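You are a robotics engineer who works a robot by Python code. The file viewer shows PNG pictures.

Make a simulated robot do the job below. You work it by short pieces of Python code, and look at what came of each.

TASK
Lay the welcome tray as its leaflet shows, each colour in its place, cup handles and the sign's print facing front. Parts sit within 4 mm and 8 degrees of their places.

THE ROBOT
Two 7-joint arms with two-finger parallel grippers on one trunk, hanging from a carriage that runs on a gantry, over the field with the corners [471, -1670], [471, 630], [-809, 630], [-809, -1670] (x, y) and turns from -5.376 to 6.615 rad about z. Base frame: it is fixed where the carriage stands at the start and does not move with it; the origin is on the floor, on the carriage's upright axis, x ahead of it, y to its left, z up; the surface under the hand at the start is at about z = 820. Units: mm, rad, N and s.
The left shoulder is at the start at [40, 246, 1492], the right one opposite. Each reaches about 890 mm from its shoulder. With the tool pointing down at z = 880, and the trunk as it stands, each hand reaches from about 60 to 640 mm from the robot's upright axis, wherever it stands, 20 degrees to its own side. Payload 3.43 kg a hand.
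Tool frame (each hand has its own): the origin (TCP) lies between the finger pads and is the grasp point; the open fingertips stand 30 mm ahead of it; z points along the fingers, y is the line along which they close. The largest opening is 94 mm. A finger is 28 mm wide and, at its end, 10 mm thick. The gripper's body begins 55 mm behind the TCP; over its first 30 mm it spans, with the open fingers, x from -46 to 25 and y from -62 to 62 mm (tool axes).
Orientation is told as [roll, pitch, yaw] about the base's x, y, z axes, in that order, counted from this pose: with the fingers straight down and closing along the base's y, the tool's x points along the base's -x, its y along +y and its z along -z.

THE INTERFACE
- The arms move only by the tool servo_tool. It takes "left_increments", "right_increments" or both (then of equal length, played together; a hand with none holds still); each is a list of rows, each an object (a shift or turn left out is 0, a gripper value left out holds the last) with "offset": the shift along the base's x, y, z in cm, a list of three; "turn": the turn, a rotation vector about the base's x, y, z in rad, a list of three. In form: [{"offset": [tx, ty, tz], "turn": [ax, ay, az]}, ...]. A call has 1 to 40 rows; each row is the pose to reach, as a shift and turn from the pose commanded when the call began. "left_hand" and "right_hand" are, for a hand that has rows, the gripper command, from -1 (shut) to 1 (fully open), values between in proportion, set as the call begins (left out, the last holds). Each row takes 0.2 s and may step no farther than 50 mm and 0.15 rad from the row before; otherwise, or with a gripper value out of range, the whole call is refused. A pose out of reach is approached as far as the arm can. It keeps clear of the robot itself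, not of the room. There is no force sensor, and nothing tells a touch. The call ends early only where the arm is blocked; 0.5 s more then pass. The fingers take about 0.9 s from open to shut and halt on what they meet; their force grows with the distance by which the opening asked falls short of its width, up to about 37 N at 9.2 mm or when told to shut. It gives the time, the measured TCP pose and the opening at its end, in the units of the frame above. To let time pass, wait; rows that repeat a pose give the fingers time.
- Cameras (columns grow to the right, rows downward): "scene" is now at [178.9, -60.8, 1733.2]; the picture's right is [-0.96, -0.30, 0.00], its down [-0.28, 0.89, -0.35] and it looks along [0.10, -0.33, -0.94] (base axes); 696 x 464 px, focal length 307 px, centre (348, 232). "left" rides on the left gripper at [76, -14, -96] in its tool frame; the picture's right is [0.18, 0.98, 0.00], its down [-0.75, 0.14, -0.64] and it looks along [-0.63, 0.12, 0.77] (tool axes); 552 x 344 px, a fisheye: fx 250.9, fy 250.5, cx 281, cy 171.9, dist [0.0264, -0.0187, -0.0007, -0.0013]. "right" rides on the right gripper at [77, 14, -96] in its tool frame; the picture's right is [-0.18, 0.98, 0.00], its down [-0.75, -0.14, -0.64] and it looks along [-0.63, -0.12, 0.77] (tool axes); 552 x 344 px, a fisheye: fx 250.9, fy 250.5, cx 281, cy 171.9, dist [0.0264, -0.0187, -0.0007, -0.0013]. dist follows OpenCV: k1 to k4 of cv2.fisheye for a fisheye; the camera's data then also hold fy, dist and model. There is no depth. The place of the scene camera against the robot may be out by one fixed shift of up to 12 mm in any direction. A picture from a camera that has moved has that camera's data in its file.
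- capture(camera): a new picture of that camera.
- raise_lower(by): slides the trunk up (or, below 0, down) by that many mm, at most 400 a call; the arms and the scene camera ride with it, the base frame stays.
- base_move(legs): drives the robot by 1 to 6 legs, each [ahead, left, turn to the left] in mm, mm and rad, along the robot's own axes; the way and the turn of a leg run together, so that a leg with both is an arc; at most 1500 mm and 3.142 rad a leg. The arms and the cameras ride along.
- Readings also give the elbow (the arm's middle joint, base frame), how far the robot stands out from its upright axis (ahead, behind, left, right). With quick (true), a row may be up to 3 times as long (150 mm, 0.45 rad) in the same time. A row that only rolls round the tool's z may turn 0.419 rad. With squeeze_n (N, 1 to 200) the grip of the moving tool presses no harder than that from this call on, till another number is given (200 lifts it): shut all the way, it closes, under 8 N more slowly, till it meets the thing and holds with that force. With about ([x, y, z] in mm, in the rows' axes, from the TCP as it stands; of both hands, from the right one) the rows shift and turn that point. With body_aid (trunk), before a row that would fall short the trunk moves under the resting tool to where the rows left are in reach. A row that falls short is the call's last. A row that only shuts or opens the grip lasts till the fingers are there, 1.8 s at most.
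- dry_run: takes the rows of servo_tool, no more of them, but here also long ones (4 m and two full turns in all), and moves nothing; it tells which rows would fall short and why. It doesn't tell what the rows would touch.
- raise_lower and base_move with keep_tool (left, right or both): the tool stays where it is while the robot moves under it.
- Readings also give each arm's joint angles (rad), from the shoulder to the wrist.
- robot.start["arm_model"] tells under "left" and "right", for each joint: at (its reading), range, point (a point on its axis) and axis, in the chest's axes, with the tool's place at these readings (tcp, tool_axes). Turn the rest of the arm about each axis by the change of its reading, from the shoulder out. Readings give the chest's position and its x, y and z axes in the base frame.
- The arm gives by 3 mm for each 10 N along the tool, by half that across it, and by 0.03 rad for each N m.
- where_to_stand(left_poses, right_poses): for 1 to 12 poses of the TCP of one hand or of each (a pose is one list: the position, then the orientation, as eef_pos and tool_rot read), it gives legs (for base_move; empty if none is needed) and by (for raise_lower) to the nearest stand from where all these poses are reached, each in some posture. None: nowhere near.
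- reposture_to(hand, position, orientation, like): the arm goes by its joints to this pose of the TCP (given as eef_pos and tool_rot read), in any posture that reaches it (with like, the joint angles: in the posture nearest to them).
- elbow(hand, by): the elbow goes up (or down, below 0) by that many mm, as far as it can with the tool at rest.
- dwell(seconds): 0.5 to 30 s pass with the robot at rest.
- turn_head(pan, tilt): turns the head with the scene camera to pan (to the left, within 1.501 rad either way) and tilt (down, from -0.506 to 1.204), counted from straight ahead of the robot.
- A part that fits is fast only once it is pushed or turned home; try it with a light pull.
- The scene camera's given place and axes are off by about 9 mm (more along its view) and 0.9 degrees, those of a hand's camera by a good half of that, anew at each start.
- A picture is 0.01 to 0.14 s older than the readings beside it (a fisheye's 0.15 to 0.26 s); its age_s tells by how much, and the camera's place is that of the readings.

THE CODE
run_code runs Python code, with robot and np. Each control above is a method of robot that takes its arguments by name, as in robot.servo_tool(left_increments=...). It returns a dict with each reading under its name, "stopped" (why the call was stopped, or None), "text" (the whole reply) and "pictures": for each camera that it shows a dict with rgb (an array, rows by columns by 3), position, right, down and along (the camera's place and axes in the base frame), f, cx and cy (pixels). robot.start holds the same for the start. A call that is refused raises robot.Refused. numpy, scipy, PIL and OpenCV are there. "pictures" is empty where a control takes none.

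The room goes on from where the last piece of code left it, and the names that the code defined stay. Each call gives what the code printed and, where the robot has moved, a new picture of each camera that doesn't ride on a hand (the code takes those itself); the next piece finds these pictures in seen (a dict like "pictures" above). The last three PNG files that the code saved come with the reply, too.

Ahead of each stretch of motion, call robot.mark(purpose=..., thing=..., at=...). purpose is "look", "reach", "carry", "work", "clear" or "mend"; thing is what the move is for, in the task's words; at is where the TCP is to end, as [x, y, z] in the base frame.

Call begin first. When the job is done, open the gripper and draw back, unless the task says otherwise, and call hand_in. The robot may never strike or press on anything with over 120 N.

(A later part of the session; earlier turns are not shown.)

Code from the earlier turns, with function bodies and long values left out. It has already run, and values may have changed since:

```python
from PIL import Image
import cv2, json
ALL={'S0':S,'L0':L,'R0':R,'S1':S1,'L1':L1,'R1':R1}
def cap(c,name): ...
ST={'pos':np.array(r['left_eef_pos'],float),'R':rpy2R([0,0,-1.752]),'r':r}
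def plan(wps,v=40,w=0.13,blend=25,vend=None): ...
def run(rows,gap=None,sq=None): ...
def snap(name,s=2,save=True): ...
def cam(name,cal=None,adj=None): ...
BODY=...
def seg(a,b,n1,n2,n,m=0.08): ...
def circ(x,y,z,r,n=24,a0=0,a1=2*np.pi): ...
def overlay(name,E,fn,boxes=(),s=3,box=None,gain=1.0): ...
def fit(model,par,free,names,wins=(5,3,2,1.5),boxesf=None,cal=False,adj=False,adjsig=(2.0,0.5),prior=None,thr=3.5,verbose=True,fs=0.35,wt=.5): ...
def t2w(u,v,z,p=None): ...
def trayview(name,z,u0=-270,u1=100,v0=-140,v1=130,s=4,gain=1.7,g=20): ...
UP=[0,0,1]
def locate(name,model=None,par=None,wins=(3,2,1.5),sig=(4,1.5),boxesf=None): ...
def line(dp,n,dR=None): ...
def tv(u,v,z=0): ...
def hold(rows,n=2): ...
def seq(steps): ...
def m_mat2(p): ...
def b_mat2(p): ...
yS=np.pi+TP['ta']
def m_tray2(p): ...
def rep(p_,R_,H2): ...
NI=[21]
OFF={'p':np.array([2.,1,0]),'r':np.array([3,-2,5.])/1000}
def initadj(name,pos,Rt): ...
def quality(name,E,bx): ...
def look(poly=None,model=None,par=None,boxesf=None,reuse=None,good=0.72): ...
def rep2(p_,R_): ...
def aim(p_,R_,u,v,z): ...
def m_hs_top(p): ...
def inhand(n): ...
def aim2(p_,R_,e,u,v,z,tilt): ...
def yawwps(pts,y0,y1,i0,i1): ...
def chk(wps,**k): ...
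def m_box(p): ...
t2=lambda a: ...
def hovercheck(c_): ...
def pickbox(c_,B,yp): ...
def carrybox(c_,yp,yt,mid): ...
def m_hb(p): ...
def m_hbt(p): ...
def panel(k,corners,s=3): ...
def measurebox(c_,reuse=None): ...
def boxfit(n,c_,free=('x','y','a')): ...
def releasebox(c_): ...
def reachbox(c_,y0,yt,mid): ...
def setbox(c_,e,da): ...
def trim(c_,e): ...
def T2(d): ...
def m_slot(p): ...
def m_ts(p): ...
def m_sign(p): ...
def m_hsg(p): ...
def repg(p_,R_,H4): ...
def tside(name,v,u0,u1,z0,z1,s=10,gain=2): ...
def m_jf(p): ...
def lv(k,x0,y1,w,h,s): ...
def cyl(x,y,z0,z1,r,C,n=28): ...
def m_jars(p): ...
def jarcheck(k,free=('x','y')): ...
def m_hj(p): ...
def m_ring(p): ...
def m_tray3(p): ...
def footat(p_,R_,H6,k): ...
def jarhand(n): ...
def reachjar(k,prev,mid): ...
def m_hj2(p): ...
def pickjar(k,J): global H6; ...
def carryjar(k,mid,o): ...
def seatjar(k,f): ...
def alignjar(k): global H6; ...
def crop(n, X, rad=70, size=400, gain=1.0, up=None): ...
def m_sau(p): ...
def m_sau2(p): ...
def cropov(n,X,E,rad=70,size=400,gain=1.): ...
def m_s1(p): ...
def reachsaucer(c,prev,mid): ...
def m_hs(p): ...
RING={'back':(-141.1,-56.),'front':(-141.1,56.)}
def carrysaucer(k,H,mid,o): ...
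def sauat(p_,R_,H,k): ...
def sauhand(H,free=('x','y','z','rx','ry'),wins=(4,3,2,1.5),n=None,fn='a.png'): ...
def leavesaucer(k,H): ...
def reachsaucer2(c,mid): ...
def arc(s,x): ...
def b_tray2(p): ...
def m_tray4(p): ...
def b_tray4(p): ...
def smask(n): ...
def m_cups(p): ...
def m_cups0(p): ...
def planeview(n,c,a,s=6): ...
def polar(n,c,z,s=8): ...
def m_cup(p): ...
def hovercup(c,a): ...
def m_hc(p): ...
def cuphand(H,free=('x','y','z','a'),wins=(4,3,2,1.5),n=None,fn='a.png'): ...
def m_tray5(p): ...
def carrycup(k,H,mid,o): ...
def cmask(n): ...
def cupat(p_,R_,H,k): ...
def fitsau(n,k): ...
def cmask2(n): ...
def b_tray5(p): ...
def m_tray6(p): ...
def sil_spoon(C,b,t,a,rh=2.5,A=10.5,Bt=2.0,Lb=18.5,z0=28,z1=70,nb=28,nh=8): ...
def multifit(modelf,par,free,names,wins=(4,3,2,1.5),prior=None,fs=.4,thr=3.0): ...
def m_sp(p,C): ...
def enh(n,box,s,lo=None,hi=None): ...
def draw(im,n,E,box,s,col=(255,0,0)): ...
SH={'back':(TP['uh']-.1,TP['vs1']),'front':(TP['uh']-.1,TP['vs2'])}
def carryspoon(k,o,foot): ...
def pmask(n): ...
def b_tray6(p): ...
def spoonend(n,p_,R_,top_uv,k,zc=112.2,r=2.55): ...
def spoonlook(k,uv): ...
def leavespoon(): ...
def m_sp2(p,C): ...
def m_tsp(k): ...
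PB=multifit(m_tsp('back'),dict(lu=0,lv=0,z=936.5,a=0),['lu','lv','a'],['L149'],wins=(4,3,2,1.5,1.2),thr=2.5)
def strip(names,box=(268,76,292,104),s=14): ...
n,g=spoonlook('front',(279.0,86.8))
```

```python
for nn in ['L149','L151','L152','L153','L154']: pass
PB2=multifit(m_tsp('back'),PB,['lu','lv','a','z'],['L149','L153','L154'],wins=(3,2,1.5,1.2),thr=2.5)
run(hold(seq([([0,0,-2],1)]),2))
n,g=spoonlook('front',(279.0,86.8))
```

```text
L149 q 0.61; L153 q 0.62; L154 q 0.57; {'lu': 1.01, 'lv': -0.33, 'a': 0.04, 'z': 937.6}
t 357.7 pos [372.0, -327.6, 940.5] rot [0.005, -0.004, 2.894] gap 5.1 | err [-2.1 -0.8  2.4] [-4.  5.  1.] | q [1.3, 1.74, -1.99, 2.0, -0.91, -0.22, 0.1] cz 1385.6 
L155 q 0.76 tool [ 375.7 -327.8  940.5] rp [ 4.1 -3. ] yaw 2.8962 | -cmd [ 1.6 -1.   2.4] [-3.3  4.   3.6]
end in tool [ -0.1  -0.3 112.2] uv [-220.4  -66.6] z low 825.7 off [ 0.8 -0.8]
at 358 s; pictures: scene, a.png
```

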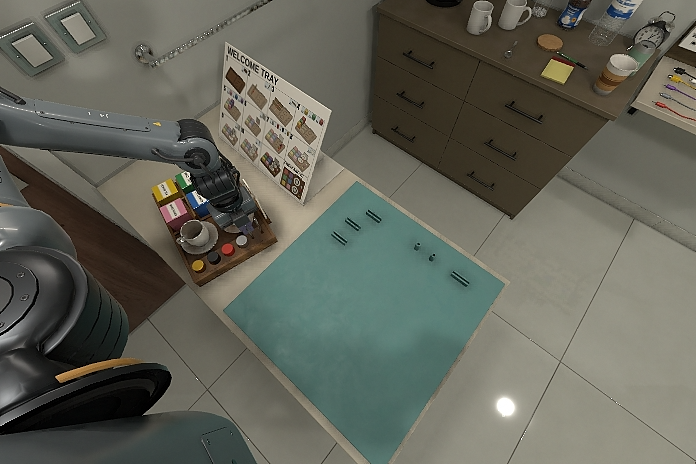

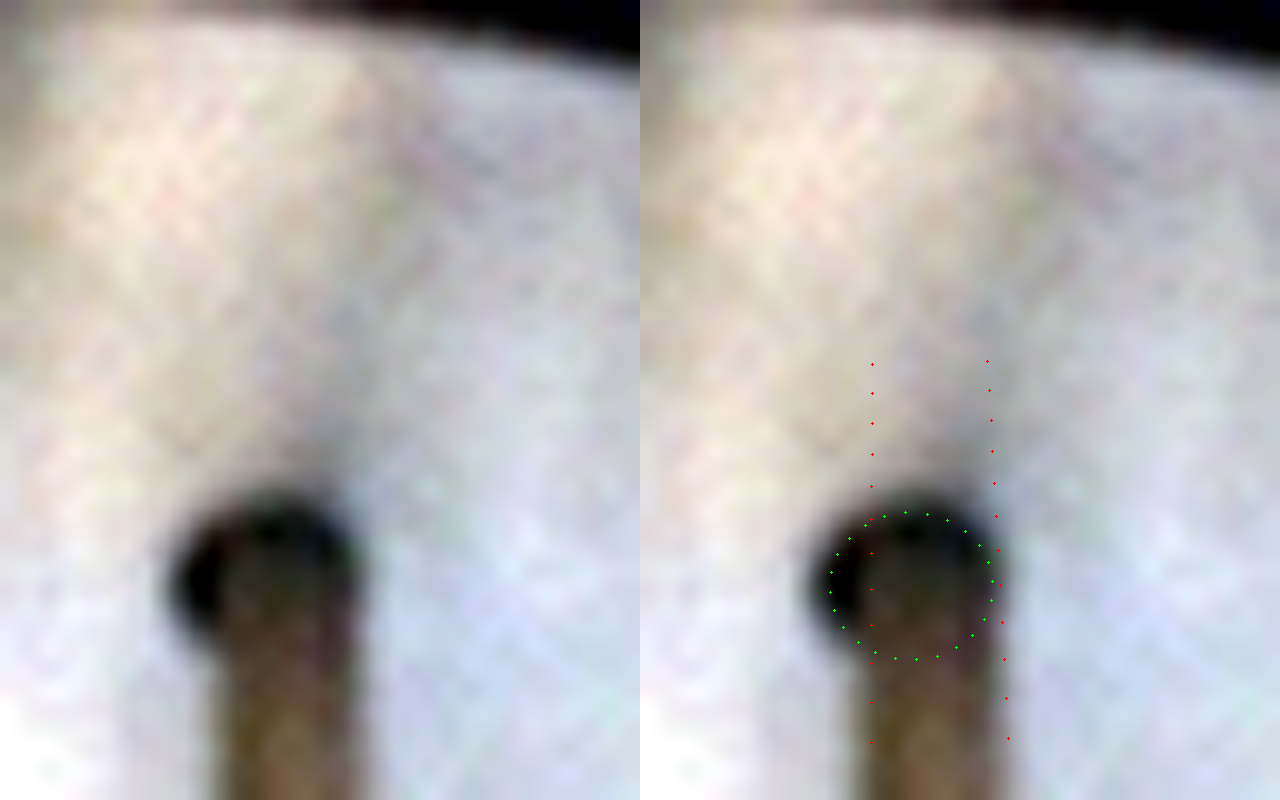

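```python
p0=ST['pos'].copy(); robot.mark(purpose="clear",thing="spoon",at=(p0+[0,0,52]).round().tolist())
run([(p0+tv(-.3,.5,1.8),ST['R'])]*4,gap=15)
n1='L%d'%NI[0]; NI[0]+=1; snap(n1,save=False)
def pmask2(n,grow):
    m=np.zeros((344,552),np.uint8); cv2.circle(m,(276,172),268,1,-1); cv2.fillPoly(m,[BODY],0)
    cv2.fillPoly(m,[(np.array([[684-grow,288],[690-grow,360],[690-grow,550],[585-grow,550],[640-grow,288]])/2.5).astype(np.int32),(np.array([[720+grow,298],[780+grow,300],[855+grow,570],[700+grow,570],[712+grow,360]])/2.5).astype(np.int32)],0)
    m[:3]=0; ALL[n]['mask']=m
pmask2(n1,14); OFF['p'][2]=.5; look(None,m_tray6,boxesf=b_tray6,reuse=n1,good=.75)
run(hold(plan([(ST['pos']+[0,0,50],None,14)]),2))
n2='L%d'%NI[0]; NI[0]+=1; snap(n2,save=False); pmask2(n2,14); look(None,m_tray6,boxesf=b_tray6,reuse=n2,good=.75)
PF=multifit(m_tsp('front'),dict(lu=0,lv=0,z=936.5,a=0),['lu','lv','a'],[n1,n2],wins=(4,3,2),thr=2.5)
PF=multifit(m_tsp('front'),PF,['lu','lv','a','z'],[n1,n2],wins=(2,1.5,1.2),thr=2.5)
PB3=multifit(m_tsp('back'),PB2,['lu','lv','a','z'],[n1,n2],wins=(3,2,1.5,1.2),thr=2.5)
box=(255,55,350,190); out=[]
for n in (n1,n2):
    im=enh(n,box,7); draw(im,n,m_tsp('front')(PF,cam(n)['position']),np.array(box),7); draw(im,n,m_tsp('back')(PB3,cam(n)['position']),np.array(box),7); out.append(im)
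Image.fromarray(np.hstack(out)).save('a.png'); overlay(n2,None,'b.png',s=2.5,gain=1.2)
```

```text
t 358.6 pos [371.4, -326.8, 940.5] rot [0.005, -0.004, 2.894] gap 15.3 | err [-2.5 -0.6  0.6] [-4.  5.  1.] | q [1.3, 1.74, -1.99, 2.0, -0.91, -0.22, 0.1] cz 1385.5 
L156 q 0.72 tool [ 375.1 -327.   940.5] rp [ 4.2 -3.4] yaw 2.8962 | -cmd [ 1.3 -0.8  0.6] [-3.3  4.3  3.7]
t 360.4 pos [372.0, -325.2, 989.2] rot [0.005, -0.004, 2.894] gap 15.3 | err [-1.9  1.  -0.7] [-4.  5.  1.] | q [1.4, 1.83, -1.91, 2.09, -1.1, -0.2, 0.13] cz 1387.2 
L157 q 0.75 tool [ 375.4 -326.5  989.9] rp [ 4.7 -2.7] yaw 2.8957 | -cmd [ 1.5 -0.3 -0. ] [-3.9  3.7  3.1]
L156 q 0.54; L157 q 0.58; {'lu': -0.83, 'lv': -0.81, 'a': 0.0}
L156 q 0.53; L157 q 0.61; {'lu': 0.09, 'lv': -0.62, 'a': 0.01, 'z': 937.87}
L156 q 0.52; L157 q 0.53; {'lu': -3.12, 'lv': -2.71, 'a': 0.01, 'z': 930.48}
at 360 s; pictures: scene, a.png, b.png
```

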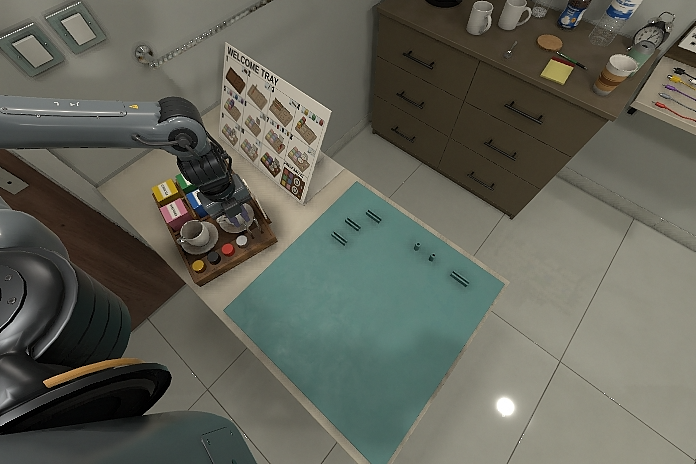

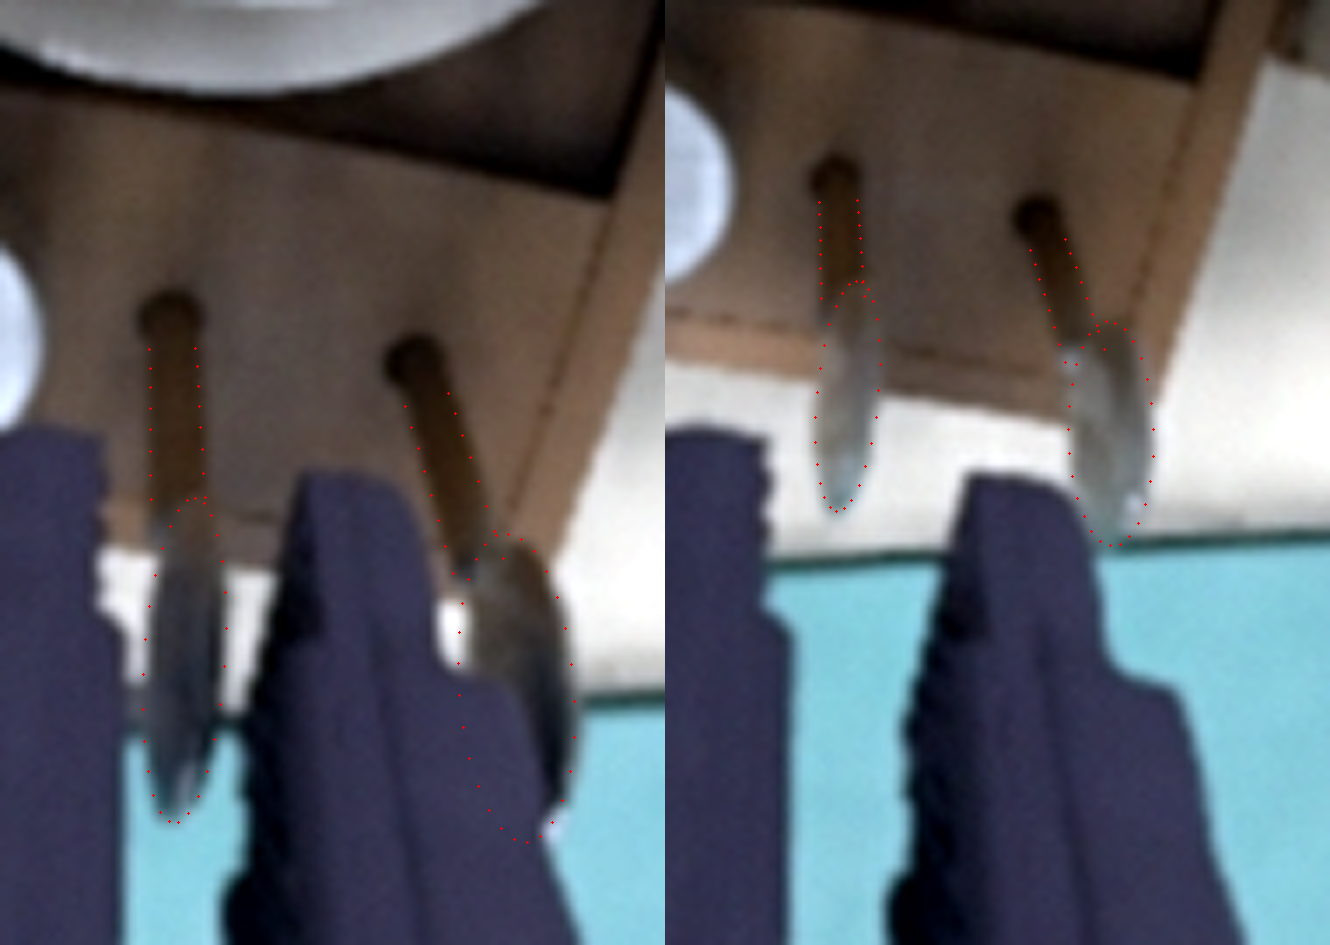

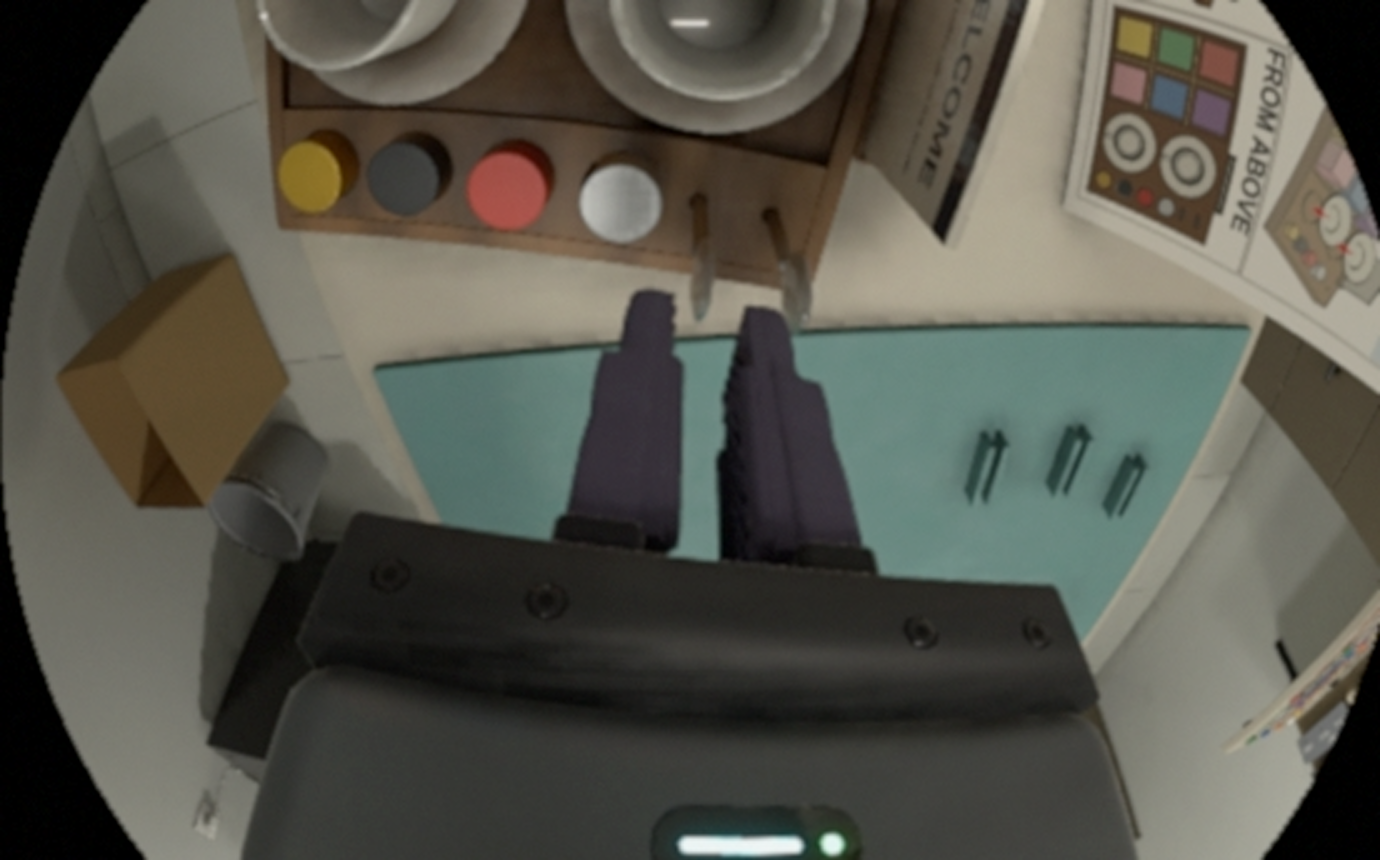

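```python
p0=ST['pos'].copy(); pe=np.array([570,-130,1110.])
wp=yawwps([(p0+[8,12,35],25),(pe,40)],yS,4.1,1,1); print(chk(wp))
if chk(wp):
    robot.mark(purpose="clear",thing="welcome tray",at=pe.tolist())
    run(hold(plan(wp),2),gap=94)
    nF='L%d'%NI[0]; NI[0]+=1; snap(nF,save=False); overlay(nF,None,'a.png',s=3,gain=1.2)
    cap('scene','S6'); overlay('S6',None,'b.png',s=6,box=(130,130,340,300),gain=1.1)
```

```text
True
t 363.6 pos [567.5, -130.0, 1109.1] rot [0.005, -0.003, -2.185] gap 93.7 | err [-2.5  0.  -0.9] [-5. -2. -2.] | q [1.22, 2.47, -1.65, 1.87, -1.2, 0.17, 0.56] cz 1389.0
at 364 s; pictures: scene, a.png, b.png
```

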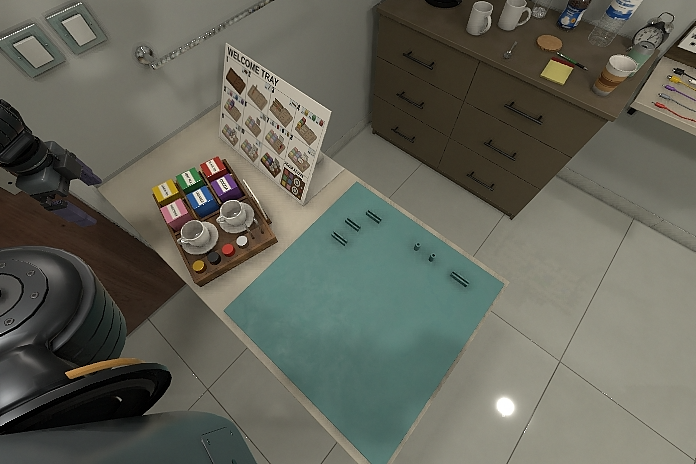

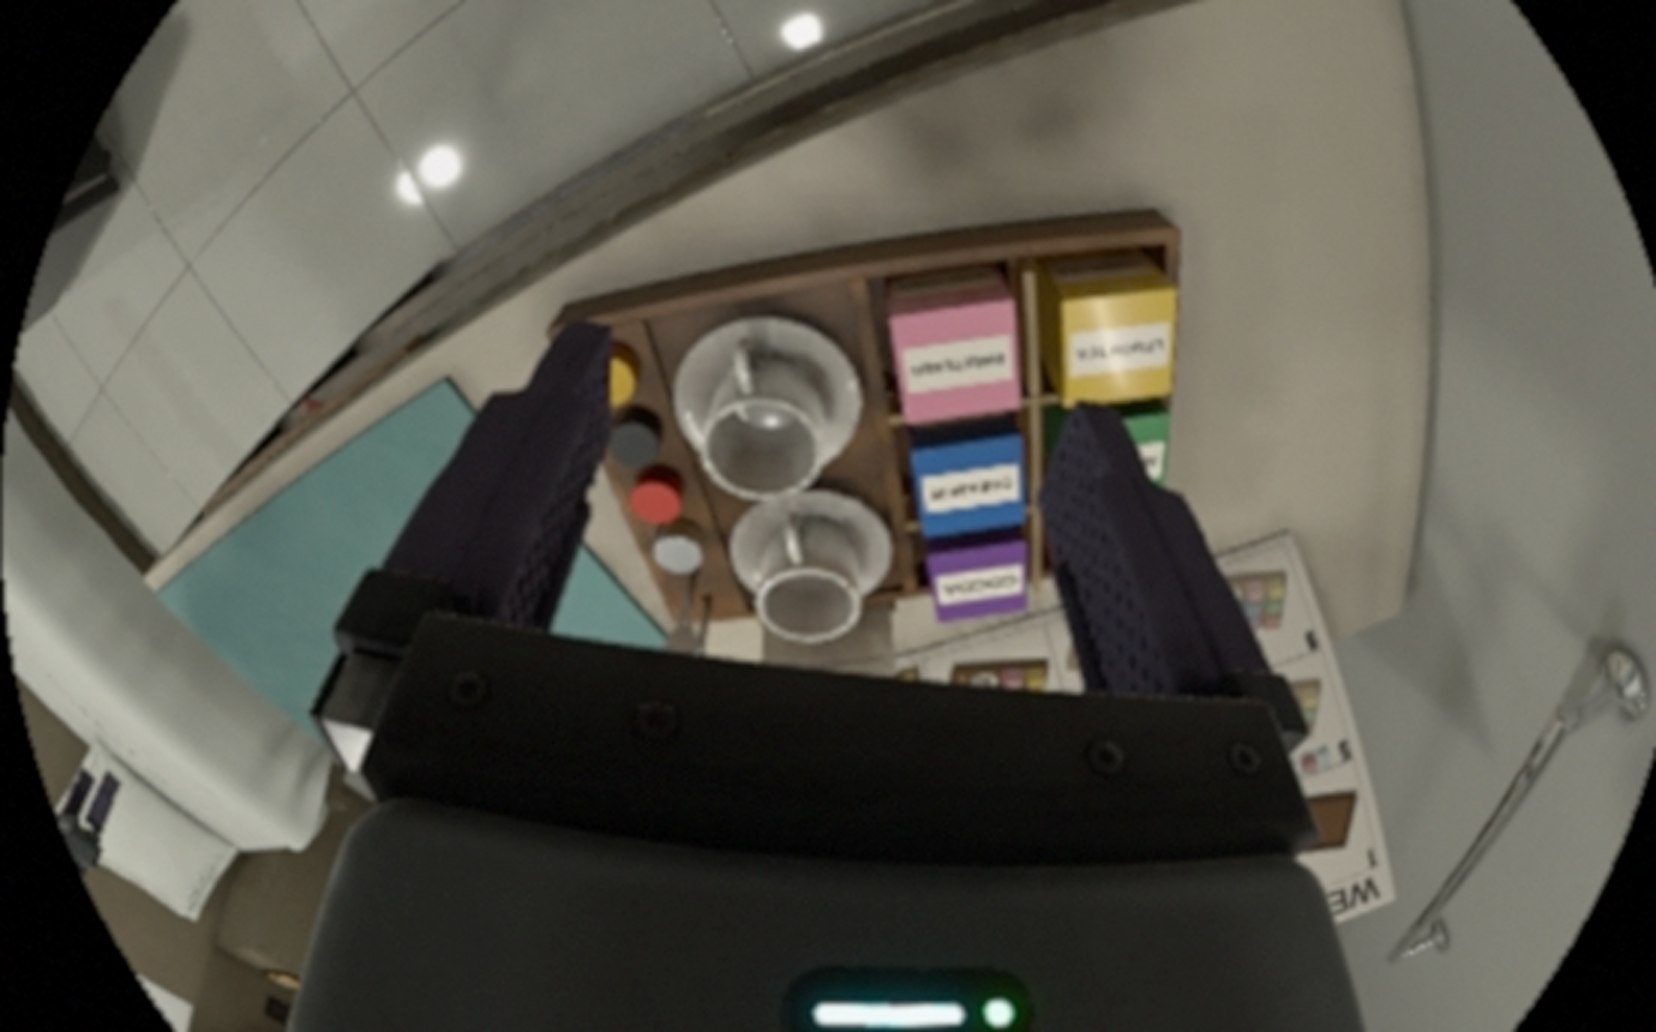

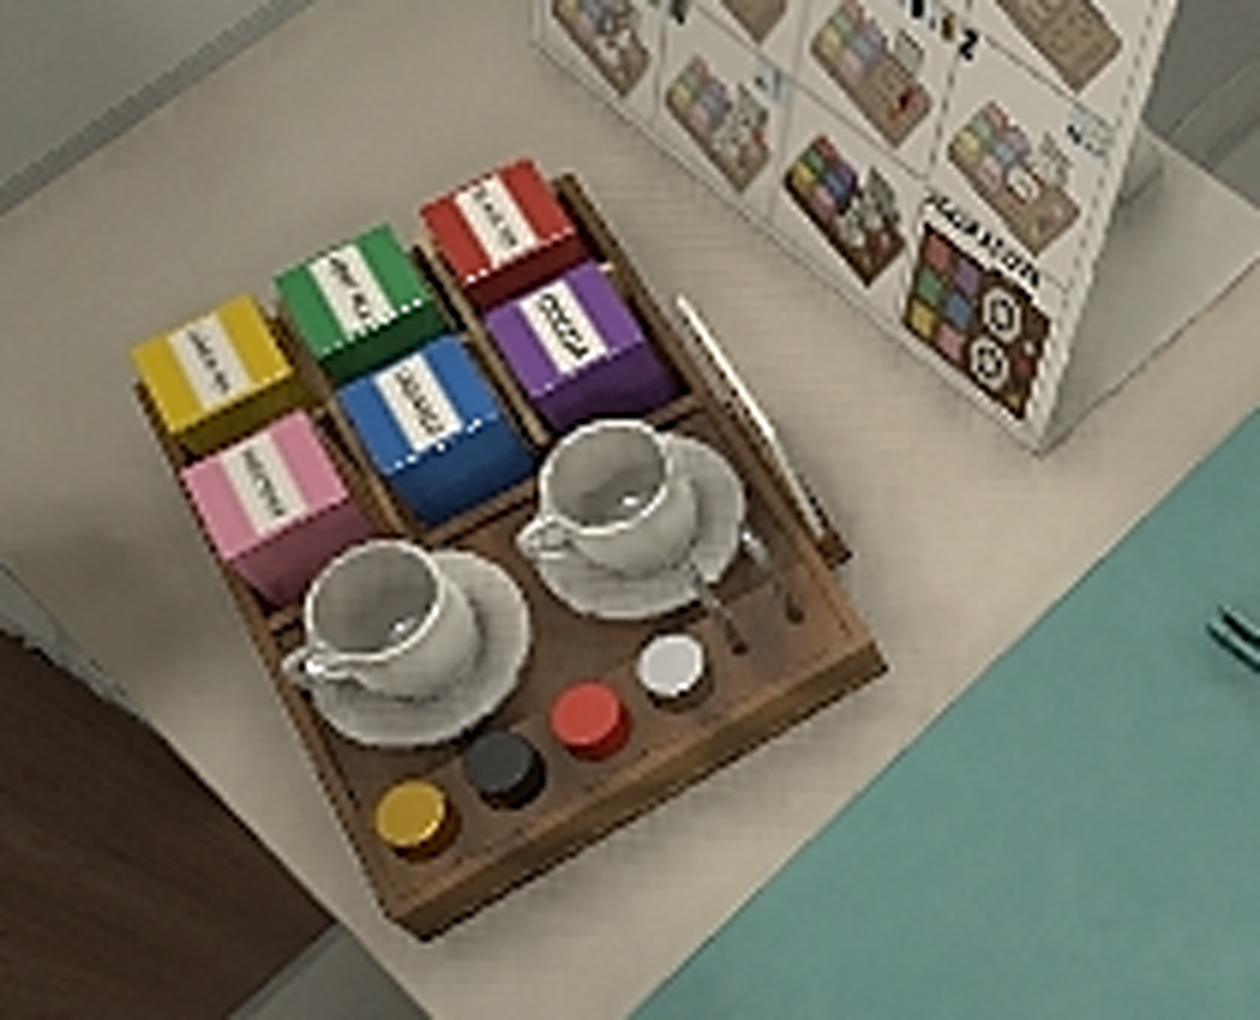

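```python
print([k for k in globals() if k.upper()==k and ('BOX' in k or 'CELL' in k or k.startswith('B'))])
OFF['p']=np.array([0,-1.,0]); OFF['r']=np.zeros(3)
n,p_,R_=look(None,m_tray6,boxesf=b_tray6,reuse=nF,good=.75)
for k in ('back','front'): fitsau(nF,k)
def rect(u,v,a,w,d,z):
    c=t2w(u,v,z); e=tv(np.cos(a),np.sin(a),0); f_=tv(-np.sin(a),np.cos(a),0); P=[c+e*w/2*i+f_*d/2*j for i,j in((1,1),(-1,1),(-1,-1),(1,-1))]
    return np.vstack([seg(P[i],P[(i+1)%4],UP,UP,8,.12) for i in range(4)])
for k in ('back','front'):
    m=lambda p:np.vstack([circ(*t2w(p['u'],p['v'],908.2),30.1,36),circ(*t2w(p['u'],p['v'],908.2),27,36)])
    K=fit(m,dict(u=-141.3,v=RING[k][1]-1),['u','v'],[nF,'L157'],wins=(2,1.5),verbose=False); print(k,'cup rim off',round(K['u']-RING[k][0],1),round(K['v']-RING[k][1],1))
Image.fromarray(np.hstack([trayview(nF,892,-90,90,-125,125,s=4,g=20),trayview('L131',892,-90,90,-125,125,s=4,g=20)])).save('a.png')
a=ALL['L141']['rgb'][0:112,410:520]; Image.fromarray(cv2.resize(np.rot90(a).copy(),None,fx=9,fy=9,interpolation=cv2.INTER_CUBIC)).save('b.png')
```

```text
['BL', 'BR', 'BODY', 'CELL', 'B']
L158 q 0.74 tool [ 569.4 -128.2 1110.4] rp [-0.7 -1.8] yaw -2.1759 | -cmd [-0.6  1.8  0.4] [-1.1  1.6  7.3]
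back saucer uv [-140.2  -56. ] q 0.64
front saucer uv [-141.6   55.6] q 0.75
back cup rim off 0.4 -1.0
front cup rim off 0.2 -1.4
at 364 s; pictures: a.png, b.png
```

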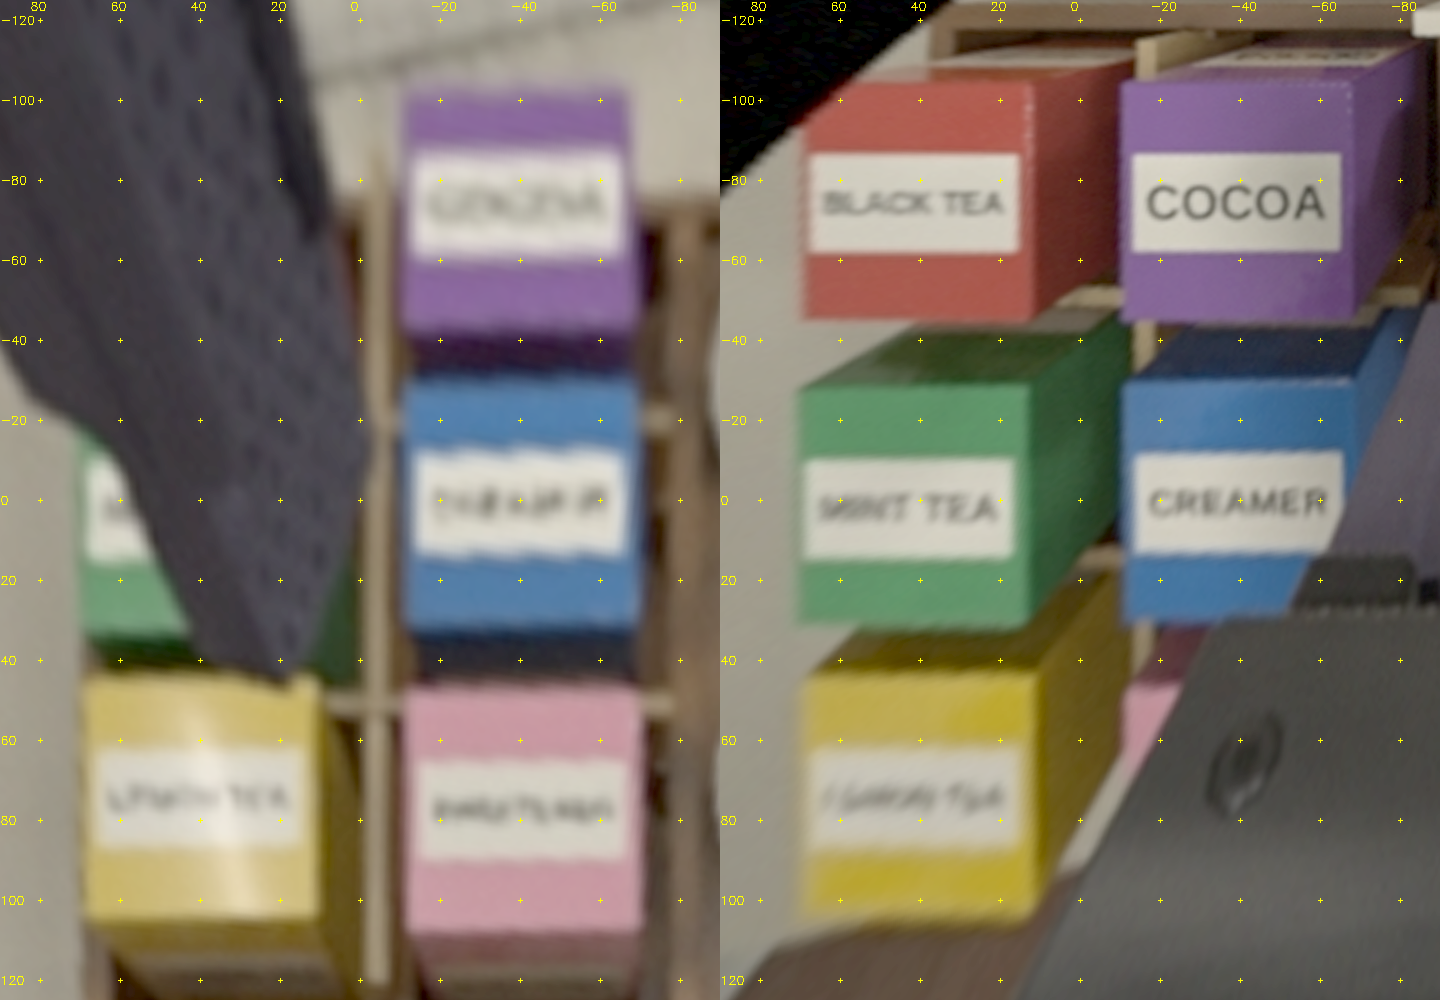

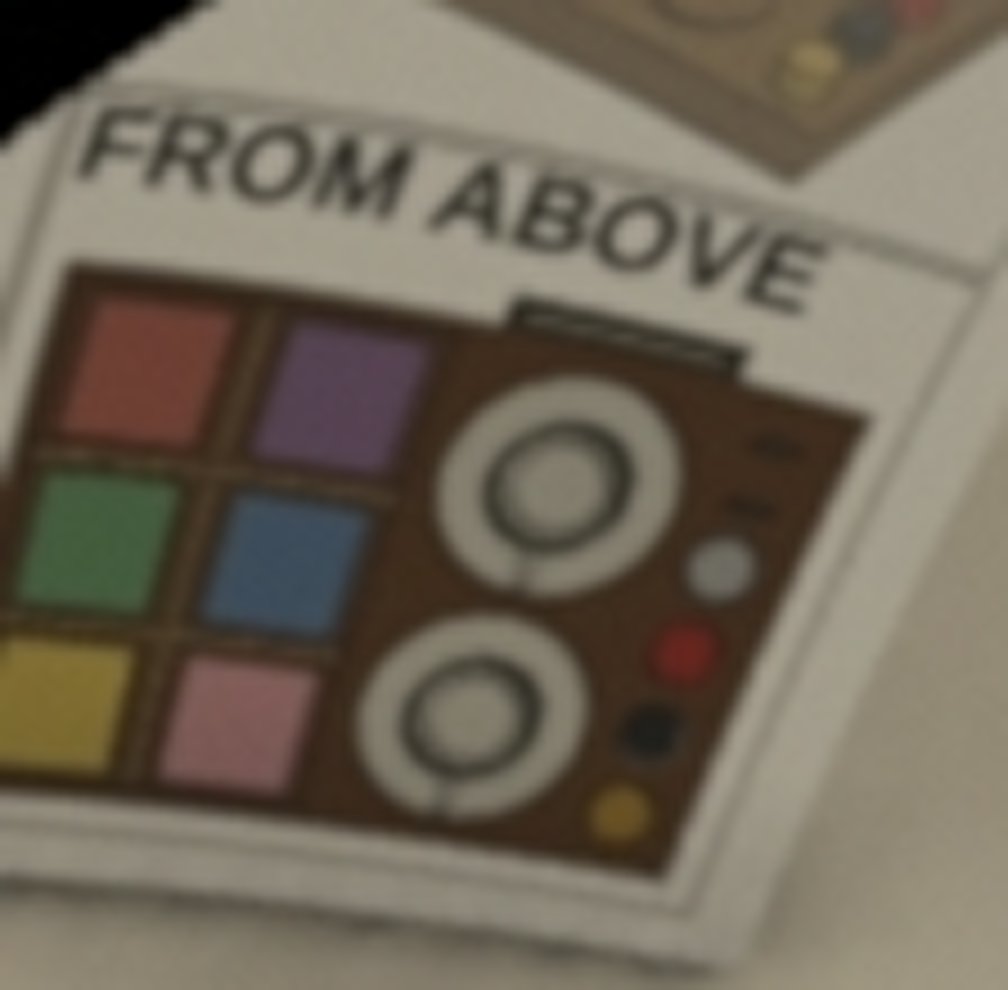

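Request:
hand_in()

```text
Handed in.
```

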